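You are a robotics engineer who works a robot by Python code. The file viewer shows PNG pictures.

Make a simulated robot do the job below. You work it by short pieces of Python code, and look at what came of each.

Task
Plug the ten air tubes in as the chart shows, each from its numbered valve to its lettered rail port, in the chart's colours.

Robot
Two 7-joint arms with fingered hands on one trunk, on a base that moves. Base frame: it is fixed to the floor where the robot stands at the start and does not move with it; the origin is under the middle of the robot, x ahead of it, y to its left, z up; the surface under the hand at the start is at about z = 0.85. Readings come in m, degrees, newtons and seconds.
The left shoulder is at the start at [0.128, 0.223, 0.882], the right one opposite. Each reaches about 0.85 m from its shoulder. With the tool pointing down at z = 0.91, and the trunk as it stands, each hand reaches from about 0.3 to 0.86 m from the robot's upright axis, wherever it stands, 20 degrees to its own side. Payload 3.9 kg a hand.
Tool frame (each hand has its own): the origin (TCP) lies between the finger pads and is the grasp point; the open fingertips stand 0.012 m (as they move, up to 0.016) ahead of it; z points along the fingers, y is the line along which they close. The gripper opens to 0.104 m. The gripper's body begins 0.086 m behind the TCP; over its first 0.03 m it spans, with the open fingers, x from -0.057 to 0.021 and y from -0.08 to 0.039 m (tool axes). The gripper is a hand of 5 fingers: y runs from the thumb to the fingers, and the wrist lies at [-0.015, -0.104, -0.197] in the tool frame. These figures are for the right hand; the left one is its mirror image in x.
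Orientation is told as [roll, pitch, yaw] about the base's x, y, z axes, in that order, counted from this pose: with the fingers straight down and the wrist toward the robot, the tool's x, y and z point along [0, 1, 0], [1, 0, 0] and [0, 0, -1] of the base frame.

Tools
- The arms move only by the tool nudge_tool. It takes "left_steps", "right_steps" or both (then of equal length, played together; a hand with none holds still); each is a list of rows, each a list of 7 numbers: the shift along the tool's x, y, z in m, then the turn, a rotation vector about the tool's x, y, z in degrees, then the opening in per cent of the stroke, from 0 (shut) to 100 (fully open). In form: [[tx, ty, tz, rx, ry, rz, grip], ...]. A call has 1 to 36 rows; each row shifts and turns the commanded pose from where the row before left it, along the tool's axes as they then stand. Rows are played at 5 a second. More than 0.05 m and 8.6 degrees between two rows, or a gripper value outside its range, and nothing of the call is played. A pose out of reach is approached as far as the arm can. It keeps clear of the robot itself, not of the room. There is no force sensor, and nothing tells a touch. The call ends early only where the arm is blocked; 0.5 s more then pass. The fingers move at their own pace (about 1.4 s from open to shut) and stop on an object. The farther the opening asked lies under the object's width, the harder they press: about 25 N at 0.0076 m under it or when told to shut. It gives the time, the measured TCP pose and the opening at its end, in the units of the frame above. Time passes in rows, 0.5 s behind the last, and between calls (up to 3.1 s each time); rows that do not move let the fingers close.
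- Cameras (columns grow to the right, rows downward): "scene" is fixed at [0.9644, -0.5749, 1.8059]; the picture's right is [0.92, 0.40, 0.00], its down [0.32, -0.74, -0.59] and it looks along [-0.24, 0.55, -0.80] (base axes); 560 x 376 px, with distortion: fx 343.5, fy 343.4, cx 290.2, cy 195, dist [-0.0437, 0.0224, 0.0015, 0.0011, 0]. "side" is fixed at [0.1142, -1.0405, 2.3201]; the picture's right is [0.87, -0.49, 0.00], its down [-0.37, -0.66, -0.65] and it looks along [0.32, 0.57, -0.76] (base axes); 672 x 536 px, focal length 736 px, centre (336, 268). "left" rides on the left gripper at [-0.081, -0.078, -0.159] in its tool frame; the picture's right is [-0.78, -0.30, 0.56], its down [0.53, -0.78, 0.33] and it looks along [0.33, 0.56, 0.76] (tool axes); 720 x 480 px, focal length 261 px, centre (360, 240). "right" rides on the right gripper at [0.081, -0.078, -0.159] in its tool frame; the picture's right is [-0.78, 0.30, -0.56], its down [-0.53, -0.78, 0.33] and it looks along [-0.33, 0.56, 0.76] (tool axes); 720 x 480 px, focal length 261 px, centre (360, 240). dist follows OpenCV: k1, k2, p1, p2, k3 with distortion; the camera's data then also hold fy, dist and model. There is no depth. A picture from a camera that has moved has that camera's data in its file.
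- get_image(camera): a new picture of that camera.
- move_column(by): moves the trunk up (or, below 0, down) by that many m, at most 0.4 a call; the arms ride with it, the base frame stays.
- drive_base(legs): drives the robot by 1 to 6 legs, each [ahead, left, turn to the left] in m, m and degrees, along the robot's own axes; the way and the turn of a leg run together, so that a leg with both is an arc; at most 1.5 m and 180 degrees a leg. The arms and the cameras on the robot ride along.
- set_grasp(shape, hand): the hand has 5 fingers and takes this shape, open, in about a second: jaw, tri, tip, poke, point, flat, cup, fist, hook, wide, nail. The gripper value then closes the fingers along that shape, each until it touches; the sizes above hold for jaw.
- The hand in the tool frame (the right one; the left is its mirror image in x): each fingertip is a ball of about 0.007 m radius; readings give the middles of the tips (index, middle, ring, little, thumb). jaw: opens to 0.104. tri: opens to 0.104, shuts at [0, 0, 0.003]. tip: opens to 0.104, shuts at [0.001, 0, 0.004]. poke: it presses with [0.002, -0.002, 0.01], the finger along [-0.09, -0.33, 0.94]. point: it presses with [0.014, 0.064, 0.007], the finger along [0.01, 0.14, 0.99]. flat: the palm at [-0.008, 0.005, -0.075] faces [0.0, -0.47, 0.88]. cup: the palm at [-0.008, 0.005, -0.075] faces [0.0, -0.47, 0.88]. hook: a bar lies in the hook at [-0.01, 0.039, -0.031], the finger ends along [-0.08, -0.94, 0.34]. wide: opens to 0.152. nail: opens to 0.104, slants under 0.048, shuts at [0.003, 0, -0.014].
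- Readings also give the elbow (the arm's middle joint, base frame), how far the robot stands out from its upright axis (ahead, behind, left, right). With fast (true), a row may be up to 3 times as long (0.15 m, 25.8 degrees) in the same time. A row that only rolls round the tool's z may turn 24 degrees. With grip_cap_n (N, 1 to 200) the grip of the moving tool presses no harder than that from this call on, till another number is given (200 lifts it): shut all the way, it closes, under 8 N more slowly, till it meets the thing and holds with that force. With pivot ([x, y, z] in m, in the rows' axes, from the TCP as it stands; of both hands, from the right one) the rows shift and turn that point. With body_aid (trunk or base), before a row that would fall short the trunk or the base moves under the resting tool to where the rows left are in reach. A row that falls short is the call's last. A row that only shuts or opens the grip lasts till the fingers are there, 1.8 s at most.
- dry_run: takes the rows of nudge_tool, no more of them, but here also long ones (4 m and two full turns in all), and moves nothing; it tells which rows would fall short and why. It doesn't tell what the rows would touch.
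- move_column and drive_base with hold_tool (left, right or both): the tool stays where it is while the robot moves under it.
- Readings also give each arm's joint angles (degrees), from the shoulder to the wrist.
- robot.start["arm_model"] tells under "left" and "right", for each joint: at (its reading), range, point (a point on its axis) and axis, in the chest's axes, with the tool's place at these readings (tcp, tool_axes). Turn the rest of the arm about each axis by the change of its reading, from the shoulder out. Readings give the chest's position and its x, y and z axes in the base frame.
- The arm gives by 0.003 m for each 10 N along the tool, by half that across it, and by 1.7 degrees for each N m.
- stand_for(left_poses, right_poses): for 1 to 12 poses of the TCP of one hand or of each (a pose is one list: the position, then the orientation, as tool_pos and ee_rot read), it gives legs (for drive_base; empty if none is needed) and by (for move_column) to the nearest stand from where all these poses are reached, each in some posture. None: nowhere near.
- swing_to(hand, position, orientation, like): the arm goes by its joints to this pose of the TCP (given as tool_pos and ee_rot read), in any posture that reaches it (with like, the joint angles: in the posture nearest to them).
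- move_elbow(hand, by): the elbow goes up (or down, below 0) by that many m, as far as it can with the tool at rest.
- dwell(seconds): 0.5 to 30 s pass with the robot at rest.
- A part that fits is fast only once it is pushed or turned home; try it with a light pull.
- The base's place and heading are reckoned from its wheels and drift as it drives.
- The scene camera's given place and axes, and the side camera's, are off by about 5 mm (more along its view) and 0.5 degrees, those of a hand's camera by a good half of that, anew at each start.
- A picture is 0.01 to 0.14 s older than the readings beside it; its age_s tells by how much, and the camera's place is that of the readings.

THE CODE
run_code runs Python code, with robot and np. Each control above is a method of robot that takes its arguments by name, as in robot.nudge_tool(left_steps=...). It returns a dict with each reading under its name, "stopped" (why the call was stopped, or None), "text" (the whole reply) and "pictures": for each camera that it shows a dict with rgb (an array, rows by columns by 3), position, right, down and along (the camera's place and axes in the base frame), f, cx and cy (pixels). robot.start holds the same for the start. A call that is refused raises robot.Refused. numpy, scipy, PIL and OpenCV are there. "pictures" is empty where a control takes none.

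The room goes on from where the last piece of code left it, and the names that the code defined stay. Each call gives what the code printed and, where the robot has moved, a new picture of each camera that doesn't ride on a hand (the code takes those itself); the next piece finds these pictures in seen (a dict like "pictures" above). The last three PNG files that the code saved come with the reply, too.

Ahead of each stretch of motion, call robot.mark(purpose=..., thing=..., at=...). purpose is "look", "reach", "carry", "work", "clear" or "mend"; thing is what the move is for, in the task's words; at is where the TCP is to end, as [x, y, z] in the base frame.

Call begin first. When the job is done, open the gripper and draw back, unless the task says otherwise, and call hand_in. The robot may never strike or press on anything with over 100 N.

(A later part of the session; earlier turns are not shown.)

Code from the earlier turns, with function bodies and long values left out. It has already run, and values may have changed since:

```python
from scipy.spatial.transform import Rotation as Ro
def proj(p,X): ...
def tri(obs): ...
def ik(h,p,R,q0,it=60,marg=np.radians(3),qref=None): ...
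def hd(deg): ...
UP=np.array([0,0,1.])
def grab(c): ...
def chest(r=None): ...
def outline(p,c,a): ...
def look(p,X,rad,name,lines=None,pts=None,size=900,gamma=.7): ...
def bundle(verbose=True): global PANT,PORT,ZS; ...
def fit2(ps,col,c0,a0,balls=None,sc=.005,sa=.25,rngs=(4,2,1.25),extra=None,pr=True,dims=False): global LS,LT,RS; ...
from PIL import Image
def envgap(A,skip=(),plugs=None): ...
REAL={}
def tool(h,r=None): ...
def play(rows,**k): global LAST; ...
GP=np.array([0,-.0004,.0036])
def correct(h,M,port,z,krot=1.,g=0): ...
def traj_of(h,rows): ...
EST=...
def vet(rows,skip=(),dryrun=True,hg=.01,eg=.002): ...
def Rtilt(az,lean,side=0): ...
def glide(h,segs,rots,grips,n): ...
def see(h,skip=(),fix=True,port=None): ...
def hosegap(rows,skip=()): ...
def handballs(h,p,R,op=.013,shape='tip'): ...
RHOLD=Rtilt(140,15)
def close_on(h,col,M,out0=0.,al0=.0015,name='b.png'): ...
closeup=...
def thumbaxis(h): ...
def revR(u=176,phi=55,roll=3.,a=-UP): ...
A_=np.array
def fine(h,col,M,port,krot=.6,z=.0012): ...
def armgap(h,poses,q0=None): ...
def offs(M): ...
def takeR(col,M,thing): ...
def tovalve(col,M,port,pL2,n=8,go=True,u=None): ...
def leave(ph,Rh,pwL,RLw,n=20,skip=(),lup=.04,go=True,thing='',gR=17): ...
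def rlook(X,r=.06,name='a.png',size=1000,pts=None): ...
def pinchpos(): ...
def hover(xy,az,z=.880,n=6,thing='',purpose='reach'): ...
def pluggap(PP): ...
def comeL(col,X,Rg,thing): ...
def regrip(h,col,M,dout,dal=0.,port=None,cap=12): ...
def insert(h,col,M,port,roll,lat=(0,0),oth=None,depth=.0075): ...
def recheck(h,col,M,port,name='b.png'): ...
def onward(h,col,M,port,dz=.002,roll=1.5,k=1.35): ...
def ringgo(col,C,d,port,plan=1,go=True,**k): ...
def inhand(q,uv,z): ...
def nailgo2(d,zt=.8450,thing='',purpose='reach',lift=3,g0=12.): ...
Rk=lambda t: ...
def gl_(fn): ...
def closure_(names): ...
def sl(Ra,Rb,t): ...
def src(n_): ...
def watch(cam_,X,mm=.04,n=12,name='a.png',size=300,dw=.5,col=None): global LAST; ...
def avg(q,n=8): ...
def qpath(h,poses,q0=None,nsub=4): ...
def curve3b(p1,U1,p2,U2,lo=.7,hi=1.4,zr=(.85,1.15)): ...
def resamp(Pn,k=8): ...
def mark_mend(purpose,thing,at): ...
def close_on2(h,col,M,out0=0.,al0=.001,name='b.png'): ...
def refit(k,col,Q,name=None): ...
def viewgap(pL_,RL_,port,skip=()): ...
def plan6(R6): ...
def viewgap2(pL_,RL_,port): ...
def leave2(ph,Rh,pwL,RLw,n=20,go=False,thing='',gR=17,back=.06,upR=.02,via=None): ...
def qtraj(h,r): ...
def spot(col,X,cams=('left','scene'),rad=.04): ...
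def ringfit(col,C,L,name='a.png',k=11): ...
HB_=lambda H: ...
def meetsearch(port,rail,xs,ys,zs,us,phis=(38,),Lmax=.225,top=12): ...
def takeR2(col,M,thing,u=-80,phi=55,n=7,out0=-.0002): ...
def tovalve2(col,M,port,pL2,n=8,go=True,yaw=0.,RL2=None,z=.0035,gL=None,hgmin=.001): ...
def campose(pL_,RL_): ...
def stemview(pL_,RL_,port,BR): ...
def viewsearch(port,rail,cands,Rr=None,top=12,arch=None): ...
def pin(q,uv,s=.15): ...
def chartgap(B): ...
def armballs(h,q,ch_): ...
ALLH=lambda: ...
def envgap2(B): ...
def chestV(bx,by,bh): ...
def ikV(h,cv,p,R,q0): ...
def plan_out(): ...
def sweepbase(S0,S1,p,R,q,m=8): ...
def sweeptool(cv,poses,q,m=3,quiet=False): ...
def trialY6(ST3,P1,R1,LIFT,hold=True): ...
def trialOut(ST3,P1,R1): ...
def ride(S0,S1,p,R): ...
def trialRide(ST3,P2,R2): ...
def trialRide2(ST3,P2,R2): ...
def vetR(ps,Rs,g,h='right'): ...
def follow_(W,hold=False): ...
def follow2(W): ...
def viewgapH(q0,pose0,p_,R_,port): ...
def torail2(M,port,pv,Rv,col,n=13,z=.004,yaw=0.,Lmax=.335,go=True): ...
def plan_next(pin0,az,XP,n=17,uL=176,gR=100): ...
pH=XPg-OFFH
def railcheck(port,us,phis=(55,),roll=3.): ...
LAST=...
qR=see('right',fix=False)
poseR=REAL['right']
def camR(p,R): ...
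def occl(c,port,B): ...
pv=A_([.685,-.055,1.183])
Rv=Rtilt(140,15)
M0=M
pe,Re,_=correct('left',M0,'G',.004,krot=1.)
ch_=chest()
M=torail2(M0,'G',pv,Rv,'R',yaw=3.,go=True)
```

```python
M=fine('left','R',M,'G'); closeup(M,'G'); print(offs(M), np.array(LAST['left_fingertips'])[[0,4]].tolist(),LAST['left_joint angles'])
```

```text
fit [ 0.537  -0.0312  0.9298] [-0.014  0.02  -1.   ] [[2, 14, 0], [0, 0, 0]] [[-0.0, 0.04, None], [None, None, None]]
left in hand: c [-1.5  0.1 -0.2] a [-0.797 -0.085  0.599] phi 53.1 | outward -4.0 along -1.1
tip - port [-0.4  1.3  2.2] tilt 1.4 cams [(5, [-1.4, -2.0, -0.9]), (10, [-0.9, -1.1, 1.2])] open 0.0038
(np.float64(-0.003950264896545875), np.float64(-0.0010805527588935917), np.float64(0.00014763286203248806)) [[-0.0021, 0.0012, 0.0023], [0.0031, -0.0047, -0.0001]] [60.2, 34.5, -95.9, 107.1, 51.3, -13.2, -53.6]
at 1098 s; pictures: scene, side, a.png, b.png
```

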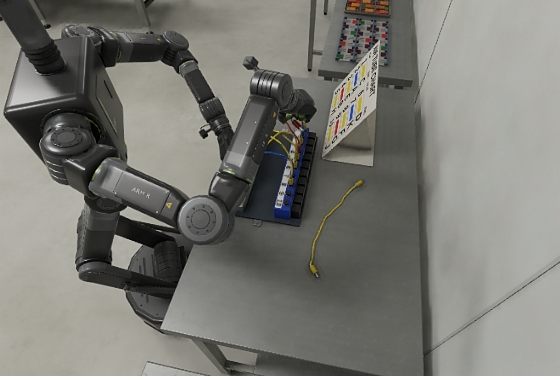

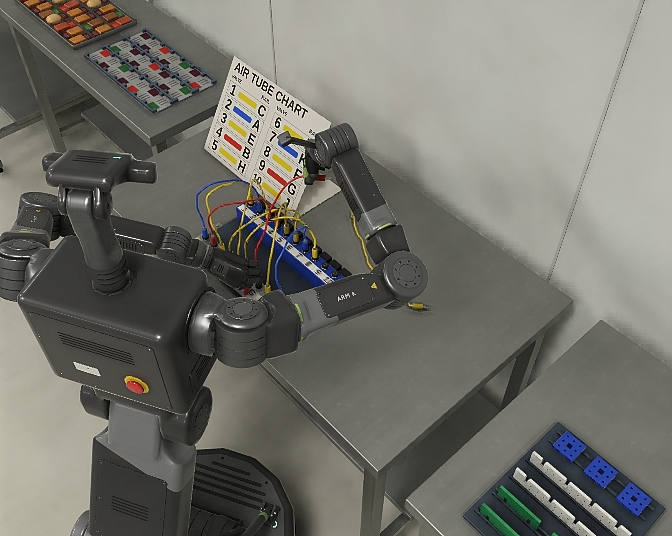

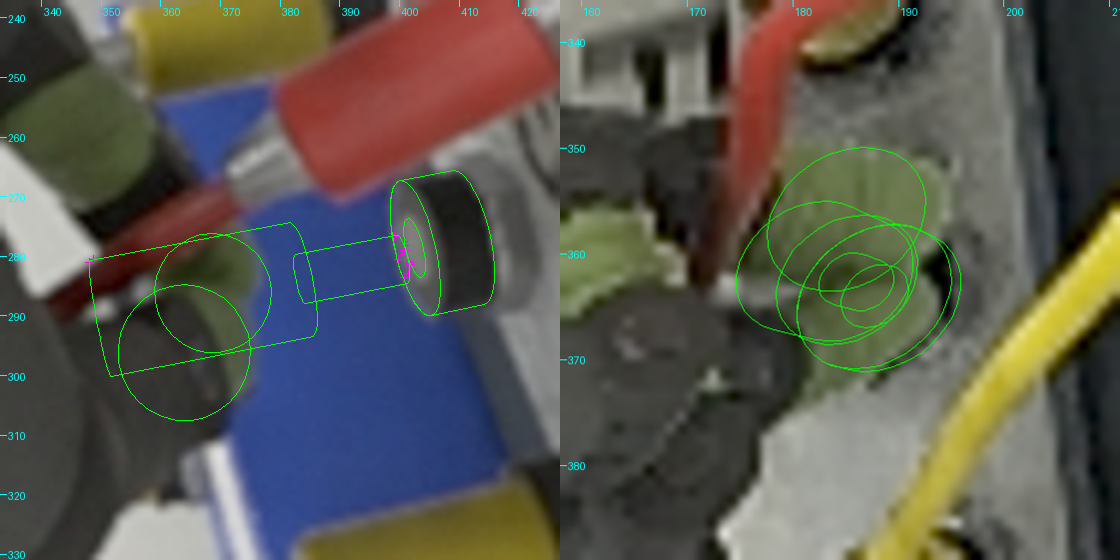

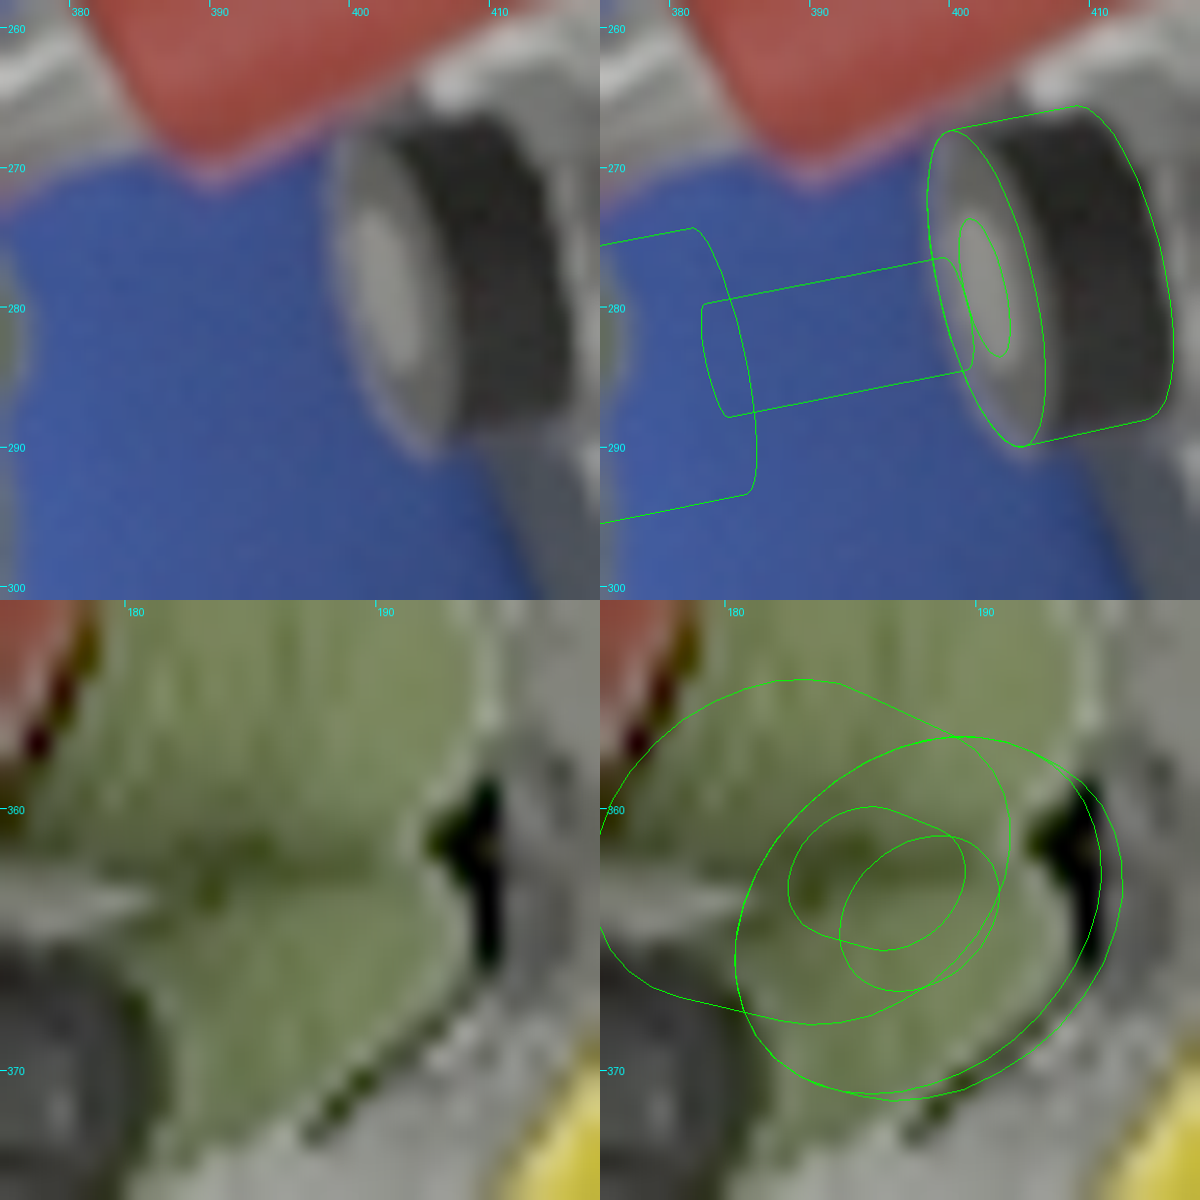

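```python
qL=see('left',fix=True); qR_=see('right',fix=True)
i1=look(qL,PORT['G']+UP*.02,120,None,size=800,gamma=.75); i2=look(qR_,PORT['G']+UP*.03,60,None,size=800,gamma=.7); qd=avg(grab('side'),4); i3=look(qd,PORT['G']+UP*.03,40,None,size=800,gamma=.7)
W_=Image.new('RGB',(2100,700)); [W_.paste(i.resize((700,700)),(700*j,0)) for j,i in enumerate((i1,i2,i3))]; W_.save('a.png')
print(REAL['left'][0].round(4),np.array(LAST['left_fingertips']).tolist())
```

```text
[ 0.5378 -0.0312  0.9309] [[-0.0021, 0.0012, 0.0023], [0.0089, -0.0024, -0.0589], [0.025, -0.0051, -0.066], [0.0371, -0.0048, -0.0692], [0.0031, -0.0047, -0.0001]]
at 1099 s; pictures: none, as the robot has not moved
```

View /workdir/runs/start0/a.png

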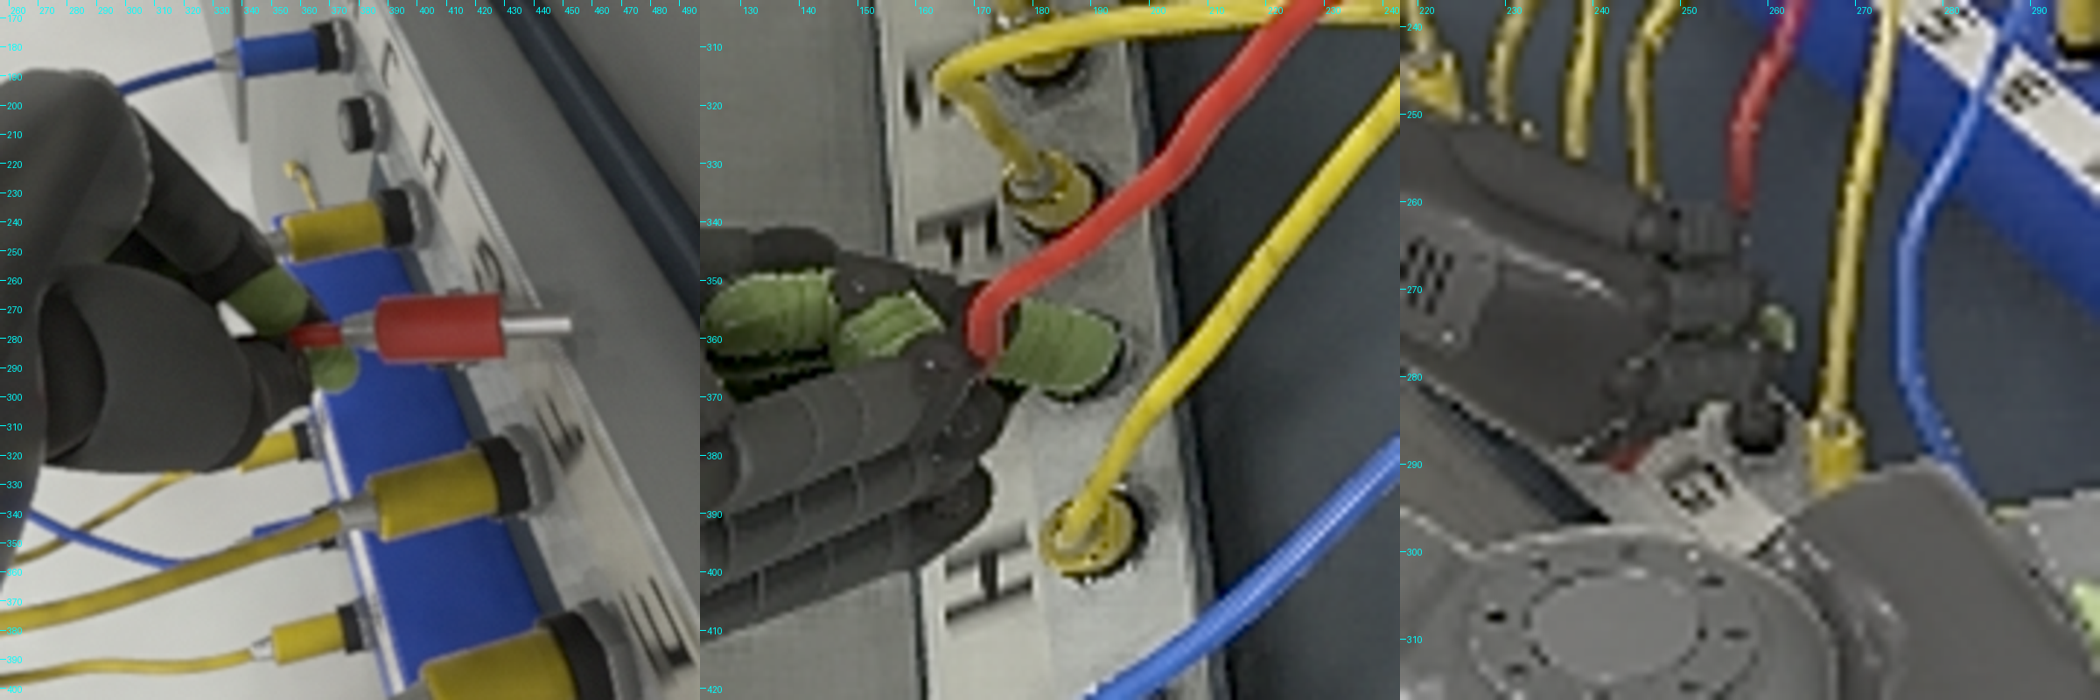

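```python
EST['left']=EST['right']=None
pa,Ra=tool('left'); pr,Rr_=tool('right'); Xh=A_([.481,-.026,.9855]); Rg=revR(176,a=A_([-.03,.03,-1])/1.001)
nn=np.cross(-UP,Rg[:,1]); nn/=np.linalg.norm(nn); nn*=np.sign(nn@Rg[:,2])
pm=Xh+UP*.042+nn*.015-Rg@GP; n=13; d=pm-pa
rows={'left':glide('left',[(np.r_[d[:2],0],0,n-2,4),(UP*d[2],0,n-1,4)],[(Rg,0,n,4)],[(n,0)],n),
      'right':glide('right',[(UP*(pH[2]-pr[2]),1,n-1,4),(np.r_[(pH-pr)[:2],0],0,n-1,4)],[(RHOLD,0,n,4)],[(n,0)],n)}
print(vet(rows,skip=('G',)),hosegap(rows)); TL,TR=traj_of('left',rows['left']),traj_of('right',rows['right'])
print([round(float(np.linalg.norm(a+b@[0,0,-.012]-c-d_@[.003,0,-.007])),3) for a,b,c,d_ in zip(*TL,*TR)]); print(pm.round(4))
src('mark_mend')
```

```text
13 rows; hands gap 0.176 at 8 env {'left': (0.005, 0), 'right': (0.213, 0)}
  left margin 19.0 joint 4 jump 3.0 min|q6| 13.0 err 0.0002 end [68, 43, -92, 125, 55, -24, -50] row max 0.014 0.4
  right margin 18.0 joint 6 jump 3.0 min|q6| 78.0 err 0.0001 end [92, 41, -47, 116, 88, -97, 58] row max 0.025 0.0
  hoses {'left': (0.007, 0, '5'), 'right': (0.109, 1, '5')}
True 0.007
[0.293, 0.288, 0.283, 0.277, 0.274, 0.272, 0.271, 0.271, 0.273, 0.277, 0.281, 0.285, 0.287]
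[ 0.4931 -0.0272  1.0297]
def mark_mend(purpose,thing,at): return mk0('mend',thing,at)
at 1099 s; pictures: scene, side
```

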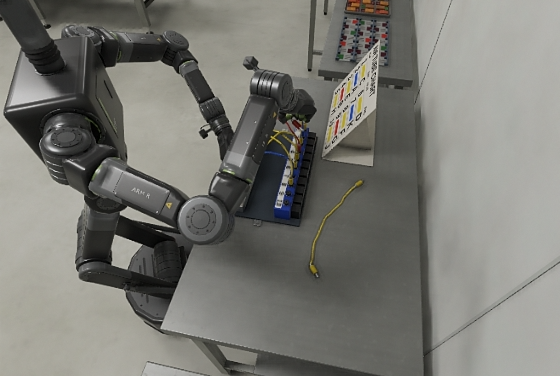

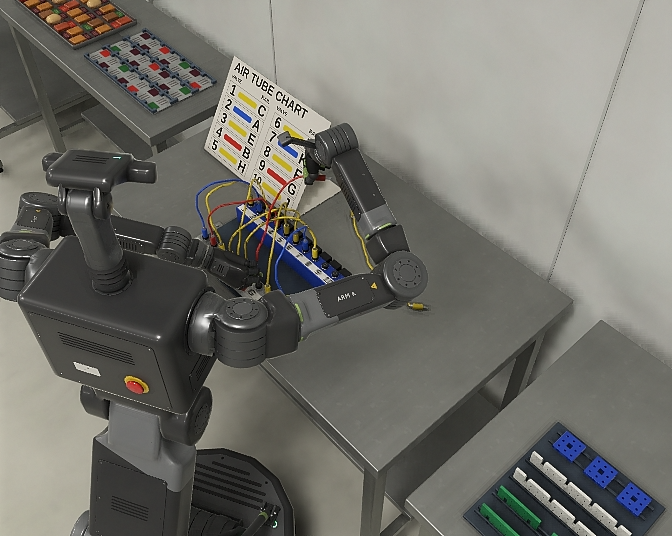

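```python
mark=mark_mend
mark('carry','red tube, plug that slipped in the pinch',pm); play(rows,grip_cap_n=12); EST['left']=EST['right']=None
LAST=robot.dwell(seconds=2)
qL=see('left',fix=True); qs=avg(grab('scene'),3); qd=avg(grab('side'),3)
i1=look(qL,Xh,100,None,size=800,gamma=.75); i2=look(qs,Xh,30,None,size=800,gamma=.7); i3=look(qd,Xh,40,None,size=800,gamma=.7)
W_=Image.new('RGB',(2100,700)); [W_.paste(i.resize((700,700)),(700*j,0)) for j,i in enumerate((i1,i2,i3))]; W_.save('a.png')
print(spot('R',Xh,rad=.025))
```

```text
Traceback (most recent call last):
  File "code555", line 7, in <module>
    print(spot('R',Xh,rad=.025))
          ~~~~^^^^^^^^^^^^^^^^^
  File "code426", line 4, in spot
    return tri([(q_,u_) for q_,u_ in zip(Q_,U)])
  File "code3", line 25, in tri
    d=ray(p,uv);M=np.eye(3)-np.outer(d,d);A+=M;b+=M@p['position']
  File "code3", line 16, in ray
    x=(uv[0]-p['cx'])/p['f']; y=(uv[1]-p['cy'])/p.get('fy',p['f'])
       ~~^^^
TypeError: 'NoneType' object is not subscriptable
at 1107 s; pictures: scene, side
```

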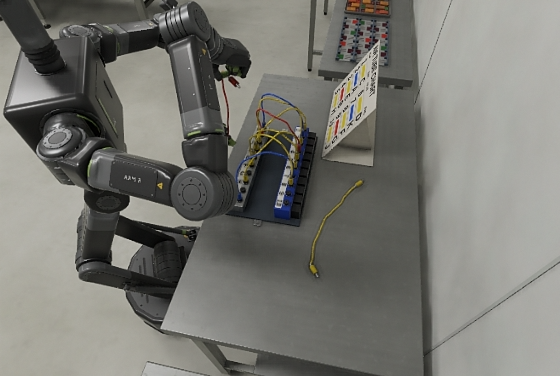

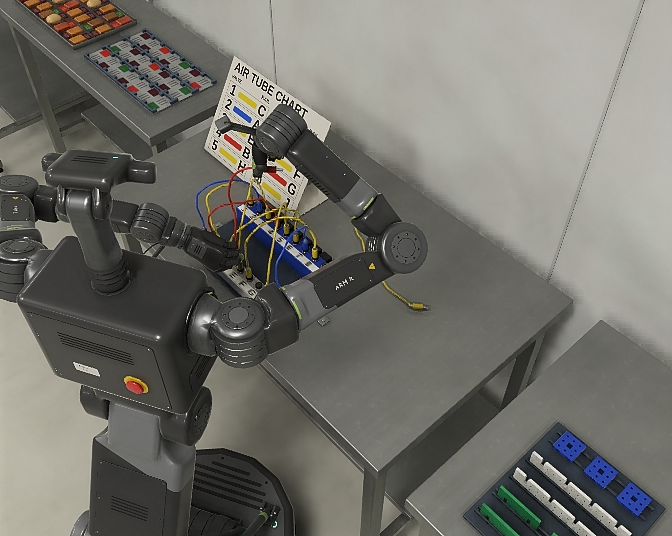

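View /workdir/runs/start0/a.png

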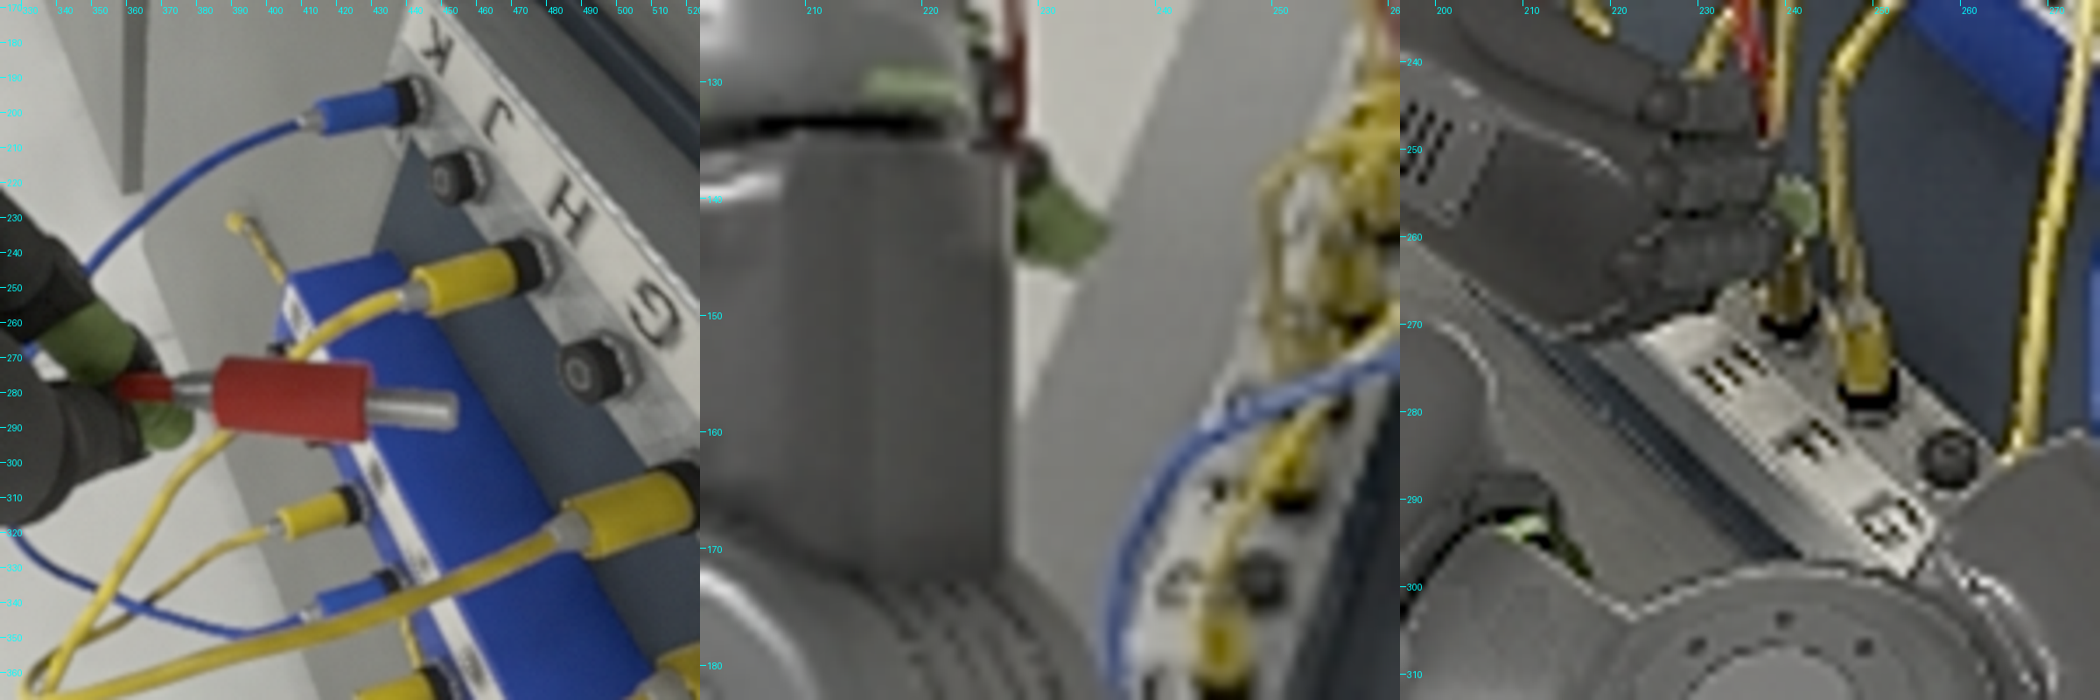

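```python
mark('reach','red tube, hanging plug (regrip)',tool('left')[0])
play({'left':[[0,0,0,0,0,0,30.]]},grip_cap_n=12)
LAST=robot.dwell(seconds=9)
qL=see('left',fix=True); qs=grab('scene'); qR_=see('right',fix=True)
i1=look(qL,Xh,100,None,size=800,gamma=.75); i2=look(qs,Xh,30,None,size=800,gamma=.7); i3=look(qR_,Xh,40,None,size=800,gamma=.7)
W_=Image.new('RGB',(2100,700)); [W_.paste(i.resize((700,700)),(700*j,0)) for j,i in enumerate((i1,i2,i3))]; W_.save('a.png')
```

```text
at 1117 s; pictures: scene, side
```

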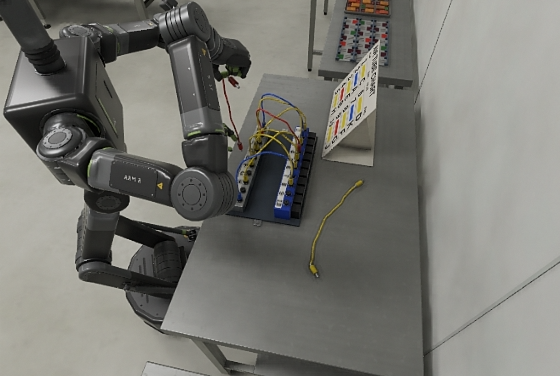

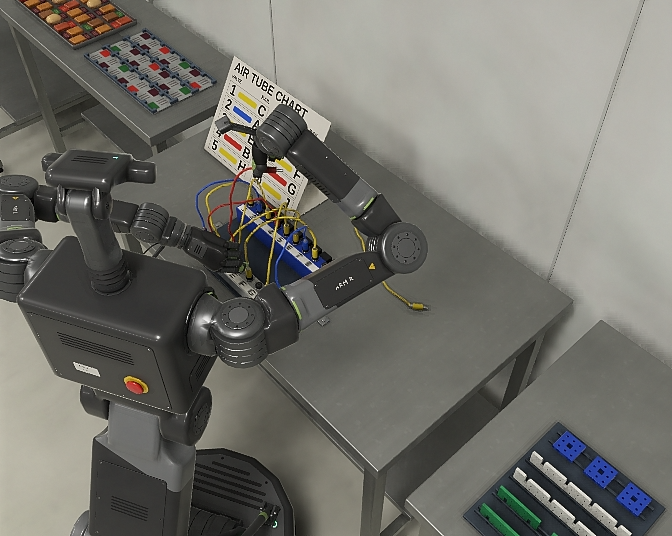

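View /workdir/runs/start0/a.png

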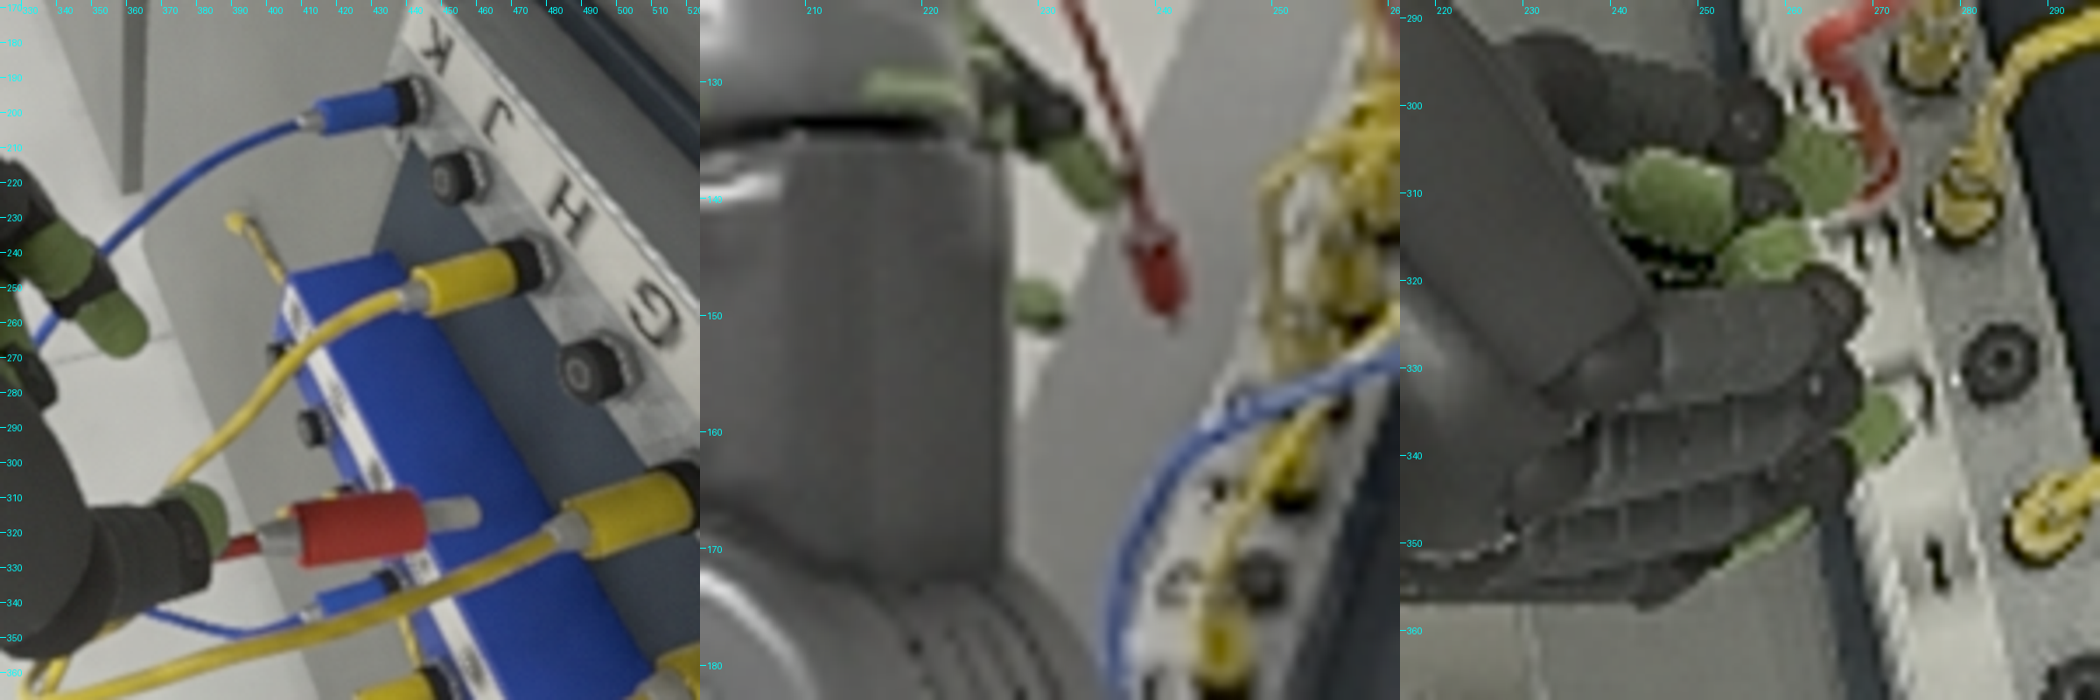

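```python
X=tri([(qL,(427,318)),(qs,(240.3,146))])[0]; print(X.round(4)); Xs=[]
for i in range(5):
    LAST=robot.dwell(seconds=(.6,.9,.7,1.1,.6)[i])
    try:
        X_,r_=spot('R',X,rad=.045); Xs.append(X_); print(X_.round(4),np.abs(r_).max().round(1))
    except Exception as e: print('no',e)
p,R=REAL['left']; print([(p+R@f).round(4).tolist() for f in np.array(LAST['left_fingertips'])[[0,4]]])
```

```text
[0.5053 0.0011 0.9905]
[0.5064 0.0013 0.9903] 0.4
[0.5059 0.0015 0.9905] 0.5
[0.5061 0.0014 0.9904] 0.4
[0.5059 0.0015 0.9905] 0.4
[0.5061 0.0014 0.9903] 0.4
[[0.4944, -0.0511, 1.0272], [0.4965, -0.0045, 1.0261]]
at 1121 s; pictures: scene, side
```

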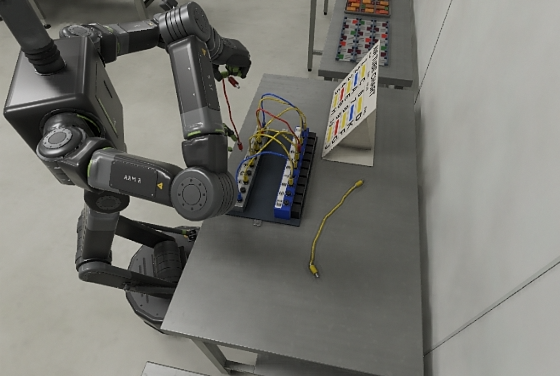

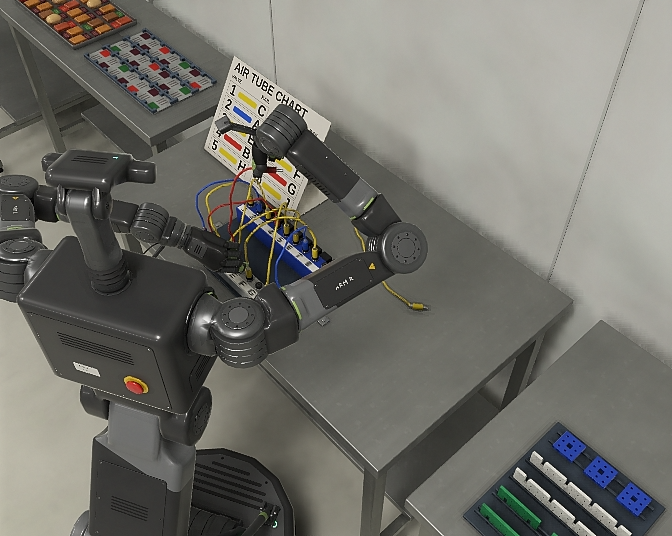

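```python
EST['left']=None; pa,Ra=tool('left'); pw=Xh-Rg@GP-Rg[:,2]*.048; d=pw-pa; n=13; bl=A_([0,-.026,0])
rows={'left':glide('left',[(A_([d[0],0,0]),0,11,4),(bl,0,7,3),(A_([0,d[1],d[2]])-bl,8,5,2.5)],[(Rg,0,n,4)],[(8,30),(n,42)],n)}
print([(p+R@[0,-.022,.003]).round(3).tolist() for p,R in zip(*traj_of('left',rows['left']))])
if vet(rows) and hosegap(rows)>.005:
    mark('reach','red tube, hanging plug (regrip)',pw); play(rows); LAST=robot.dwell(seconds=5)
    Xs=[]
    for i in range(5):
        LAST=robot.dwell(seconds=(.6,.9,.7,1.1,.6)[i])
        try:
            X_,r_=spot('R',Xh,rad=.04); Xs.append(X_); print(X_.round(4),np.abs(r_).max().round(1))
        except Exception as e: print('no',e)
```

```text
[[0.497, -0.008, 1.027], [0.494, -0.012, 1.027], [0.489, -0.017, 1.027], [0.483, -0.023, 1.027], [0.475, -0.029, 1.027], [0.467, -0.032, 1.027], [0.459, -0.033, 1.027], [0.452, -0.033, 1.027], [0.448, -0.031, 1.026], [0.445, -0.023, 1.023], [0.444, -0.011, 1.018], [0.444, -0.004, 1.015], [0.444, -0.001, 1.014]]
13 rows; hands gap 0.184 at 0 env {'left': (0.092, 0)}
  left margin 9.0 joint 4 jump 3.0 min|q6| 24.0 err 0.0001 end [62, 51, -91, 133, 46, -24, -47] row max 0.012 0.0
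  hoses {'left': (0.04, 0, '8')}
[ 0.4871 -0.0211  0.9875] 0.5
[ 0.4819 -0.0219  0.9884] 1.1
[ 0.4807 -0.0276  0.9877] 0.0
[ 0.4854 -0.0218  0.9878] 0.4
[ 0.4827 -0.0293  0.987 ] 2.1
at 1136 s; pictures: scene, side
```

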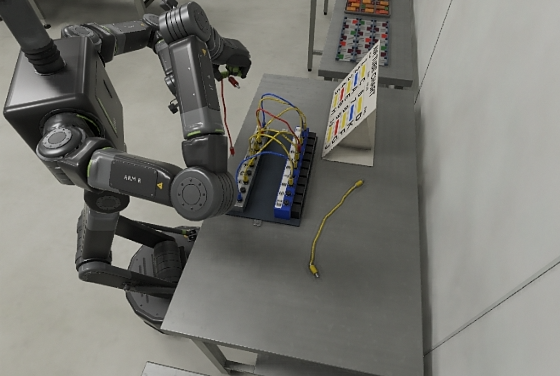

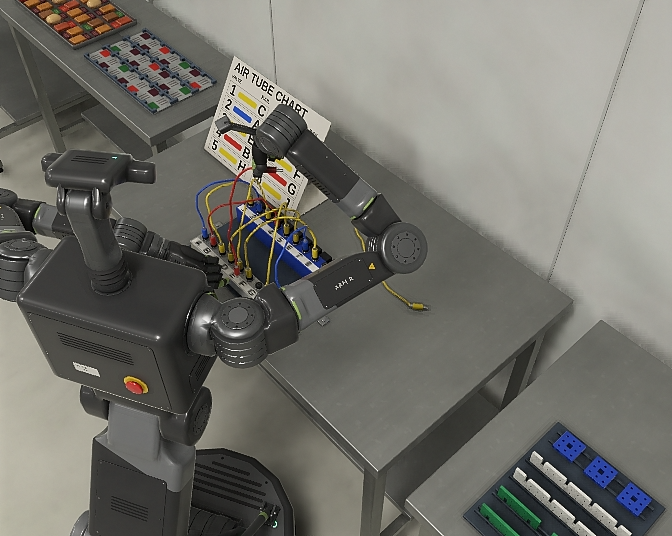

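```python
LAST=robot.dwell(seconds=12)
Xs=[]
for i in range(4):
    LAST=robot.dwell(seconds=(.6,.9,.7,1.1)[i]); X_,r_=spot('R',Xh,rad=.03); Xs.append(X_); print(X_.round(4),np.abs(r_).max().round(1))
import inspect; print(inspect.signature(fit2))
X=np.mean(Xs,0); qL=see('left',fix=True); qs=avg(grab('scene'),6); qd=avg(grab('side'),6); qR_=see('right',fix=True)
for nm,Q_ in (('L',[qL]),('L+scene',[qL,qs]),('L+scene+side',[qL,qs,qd]),('L+R',[qL,qR_])):
    c,a,Es=fit2(Q_,'R',X,-UP,None,sc=.01,sa=.3,rngs=(5,3,2,1.25)); print(nm,c.round(4),a.round(3))
Q_=[qL,qs,qd,qR_]; c,a,Es=fit2(Q_[:3],'R',X,-UP,None,sc=.01,sa=.3,rngs=(5,3,2,1.25))
ims=[look(q,c,.03*q['f']/np.linalg.norm(c-q['position']),None,size=500,gamma=.7,lines=outline(q,c,a)).resize((500,500)) for q in Q_]
W_=Image.new('RGB',(2000,500)); [W_.paste(i,(500*j,0)) for j,i in enumerate(ims)]; W_.save('d.png')
```

```text
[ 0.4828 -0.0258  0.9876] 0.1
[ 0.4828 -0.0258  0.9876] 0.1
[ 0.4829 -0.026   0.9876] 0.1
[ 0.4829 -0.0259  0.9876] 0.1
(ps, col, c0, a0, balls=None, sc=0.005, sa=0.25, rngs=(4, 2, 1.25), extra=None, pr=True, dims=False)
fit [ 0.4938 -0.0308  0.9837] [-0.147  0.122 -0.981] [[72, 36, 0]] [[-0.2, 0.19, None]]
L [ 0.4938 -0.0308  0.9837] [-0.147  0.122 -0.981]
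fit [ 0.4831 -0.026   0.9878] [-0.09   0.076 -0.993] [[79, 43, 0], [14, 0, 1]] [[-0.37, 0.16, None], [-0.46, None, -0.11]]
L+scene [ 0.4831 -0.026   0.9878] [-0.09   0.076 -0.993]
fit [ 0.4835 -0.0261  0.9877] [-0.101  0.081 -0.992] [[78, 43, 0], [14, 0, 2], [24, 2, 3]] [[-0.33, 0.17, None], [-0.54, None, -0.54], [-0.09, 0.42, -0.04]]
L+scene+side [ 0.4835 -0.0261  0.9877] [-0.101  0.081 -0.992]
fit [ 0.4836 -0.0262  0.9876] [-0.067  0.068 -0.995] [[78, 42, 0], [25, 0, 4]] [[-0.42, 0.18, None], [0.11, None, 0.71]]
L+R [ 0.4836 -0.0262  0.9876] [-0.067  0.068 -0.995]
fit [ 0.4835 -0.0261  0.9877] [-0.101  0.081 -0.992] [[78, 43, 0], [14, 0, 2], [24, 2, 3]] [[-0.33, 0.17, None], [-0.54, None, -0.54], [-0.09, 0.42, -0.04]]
at 1151 s; pictures: scene, side, d.png
```

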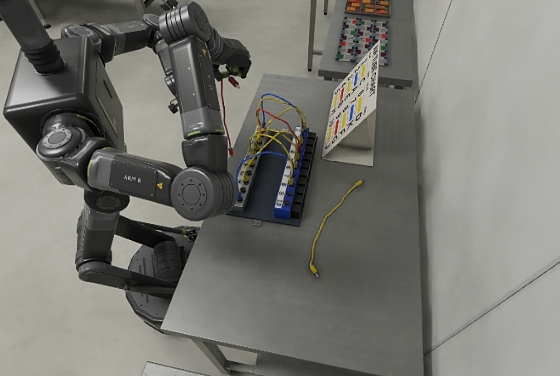

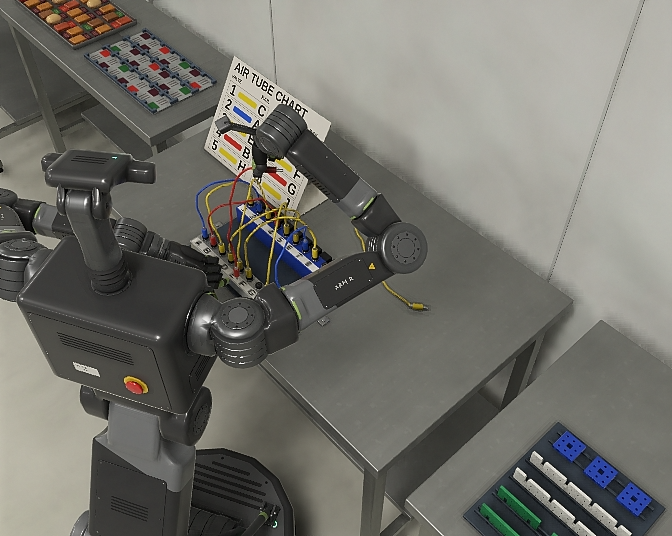

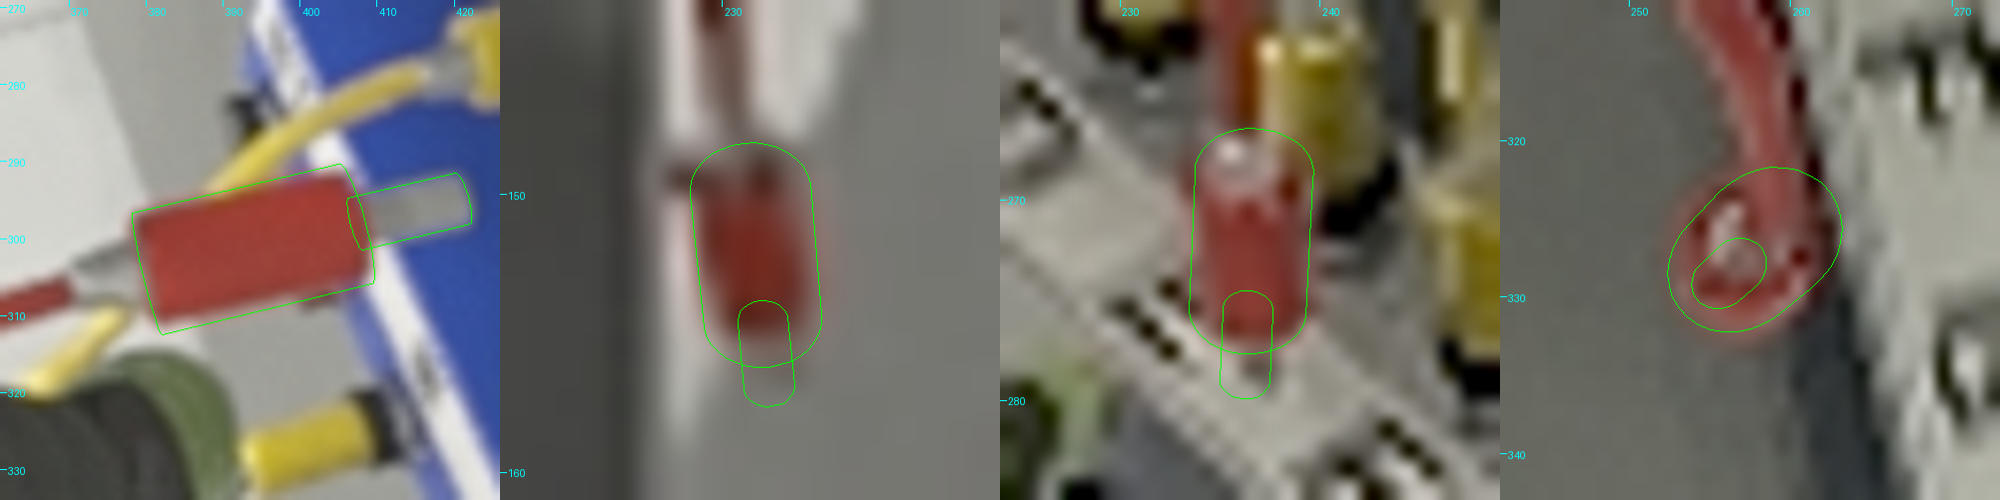

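```python
Xp=A_([.4832,-.026,.9877]); ap=A_([-.015,.028,-1.]); ap/=np.linalg.norm(ap)
M=comeL('R',Xp+[-.001,0,0],revR(176,a=ap),'red tube, hanging plug (regrip)')
qL,qR_=M['Q'][:2]; qs=avg(grab('scene'),6); qd=avg(grab('side'),6); p,R=REAL['left']; F=np.array(LAST['left_fingertips'])[[0,4]]@R.T+p
print(F.round(4),Xp,((Xp-p)@R*1e3).round(1))
def ballc(q,X,r=.007):
    e=np.cross(X-q['position'],UP); e/=np.linalg.norm(e); f_=np.cross(e,(X-q['position'])/np.linalg.norm(X-q['position'])); t=np.linspace(0,2*np.pi,30)
    return proj(q,X+r*(np.outer(np.cos(t),e)+np.outer(np.sin(t),f_)))
qR_=avg(qR_,4)
ims=[look(q,Xp,.035*q['f']/np.linalg.norm(Xp-q['position']),None,size=700,gamma=.65,lines=outline(q,Xp,ap)+[ballc(q,f_) for f_ in F]).resize((700,700)) for q in (qL,qs,qR_)]
W_=Image.new('RGB',(2100,700)); [W_.paste(i,(700*j,0)) for j,i in enumerate(ims)]; W_.save('d.png')
```

```text
8 rows; hands gap 0.223 at 1 env {'left': (0.065, 5)}
  left margin 10.0 joint 4 jump 3.0 min|q6| 21.0 err 0.0002 end [62, 45, -93, 124, 47, -21, -50] row max 0.014 0.2
fit [ 0.4819 -0.027   0.9876] [-0.147  0.105 -0.984] [[79, 56, 0], [8, 0, 0]] [[-0.08, -0.21, None], [0.29, None, None]]
left in hand: c [-2.9  0.   3.9] a [-0.885 -0.118  0.45 ] phi 63.0 | outward -1.1 along 2.6
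cams [(8, [-1.3, -3.0, -0.1]), (10, [-0.8, -0.3, 1.1])] open 0.0187
fit [ 0.4845 -0.0263  0.9875] [-0.024  0.046 -0.999] [[66, 44, 0], [12, 0, 2]] [[-0.11, -0.02, None], [0.01, None, -0.13]]
moved [ 2.6  0.7 -0.1]
left in hand: c [-2.2 -0.4  4.9] a [-0.857 -0.093  0.508] phi 59.4 | outward -0.0 along 2.5
tip [ 0.4 19.1  5. ] 6.89 [29, 20]
tip [ -2.6 -19.   -3.8] 7.9 [18, 21]
plug outward of index, thumb [-1.5  7.7] along [4.  2.3] y -1.7
[[ 0.4823 -0.0427  0.9908]
 [ 0.4846 -0.0111  0.9894]] [ 0.4832 -0.026   0.9877] [-2.1 -1.1  4.8]
at 1155 s; pictures: scene, side, a.png
```

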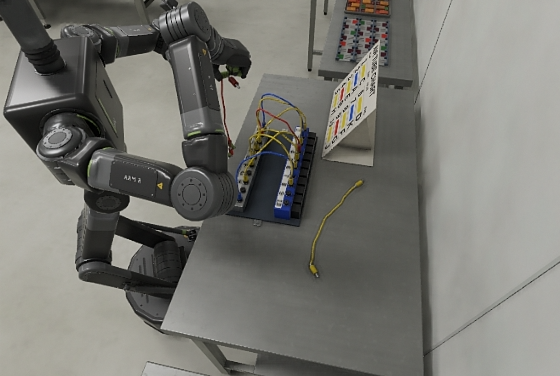

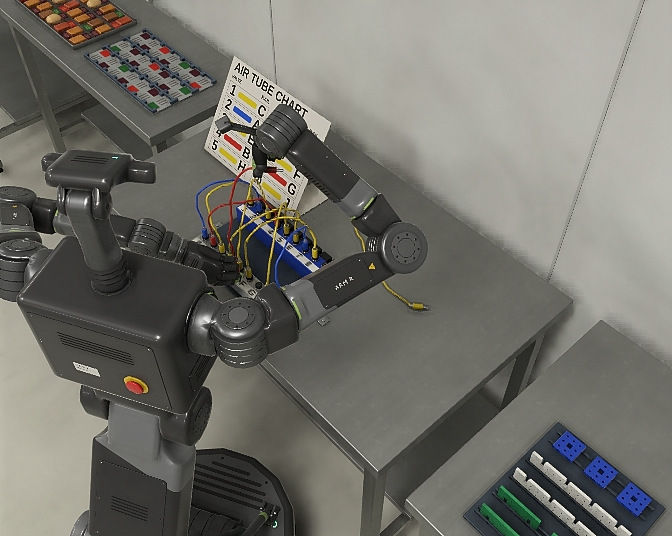

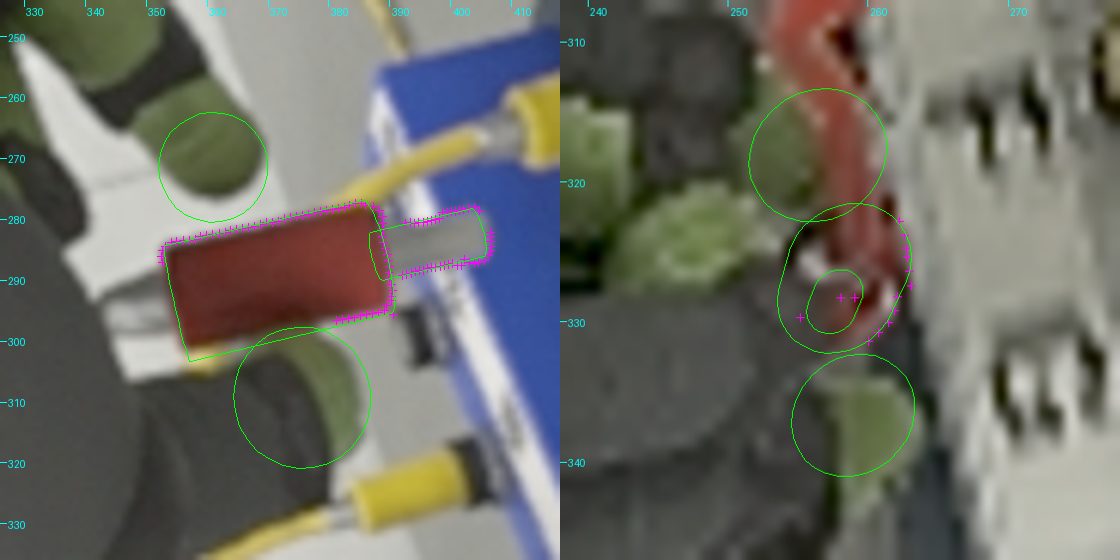

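View /workdir/runs/start0/d.png

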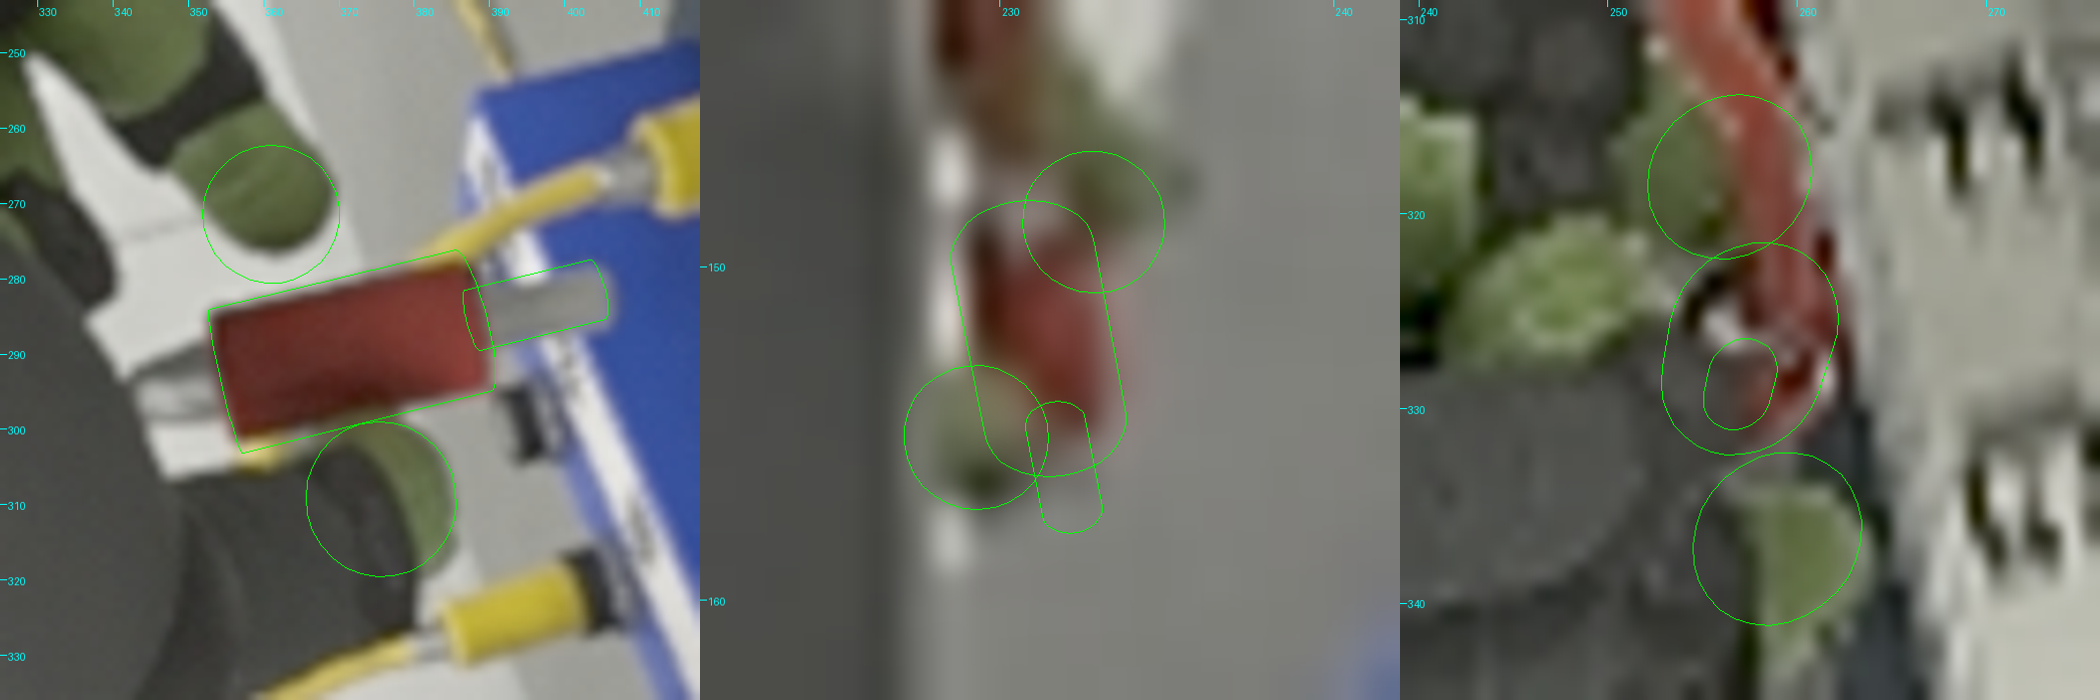

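```python
M['c']=Xp.copy(); M['a']=ap.copy(); M['pose']=REAL['left']
M=close_on('left','R',M,out0=.001,al0=.001)
def planefix(M,h='left',y0=.0005):
    p,R=M['pose']; q=M['Q'][0]; o=(q['position']-p)@R; c=(M['c']-p)@R; a=M['a']@R; d=c-o; c2=o+d*(y0-o[1])/d[1]
    nn=np.cross(a,[0,1,0]); nn/=np.linalg.norm(nn); nn*=np.sign(nn[2]); print('on the pinch plane',(c2*1e3).round(1),'outward',round((c2-GP)@nn*1e3,1),'along',round((c2-GP)@a*1e3,1)); return c2
c2=planefix(M); print(np.array(LAST['left_fingertips'])[[0,4]].tolist())
```

```text
shift [-1.2  1.2 -1.4]
fit [ 0.4848 -0.0285  0.9881] [ 0.028  0.031 -0.999] [[47, 39, 0], [14, 0, 1]] [[-0.06, -0.19, None], [-0.22, None, 0.09]]
left in hand: c [1.4 2.4 5.6] a [-0.794 -0.058  0.606] phi 52.6 | outward 2.4 along -0.1
cams [(8, [-2.0, -2.9, -0.2]), (10, [-0.9, -0.2, 1.2])] open 0.0116
plug moved [ 1.6 -2.5  0.4]
on the pinch plane [-0.5  0.5  1.7] outward -1.8 along -0.8
[[-0.0005, 0.0116, 0.0042], [-0.0003, -0.0118, 0.0021]]
at 1157 s; pictures: scene, side, b.png
```

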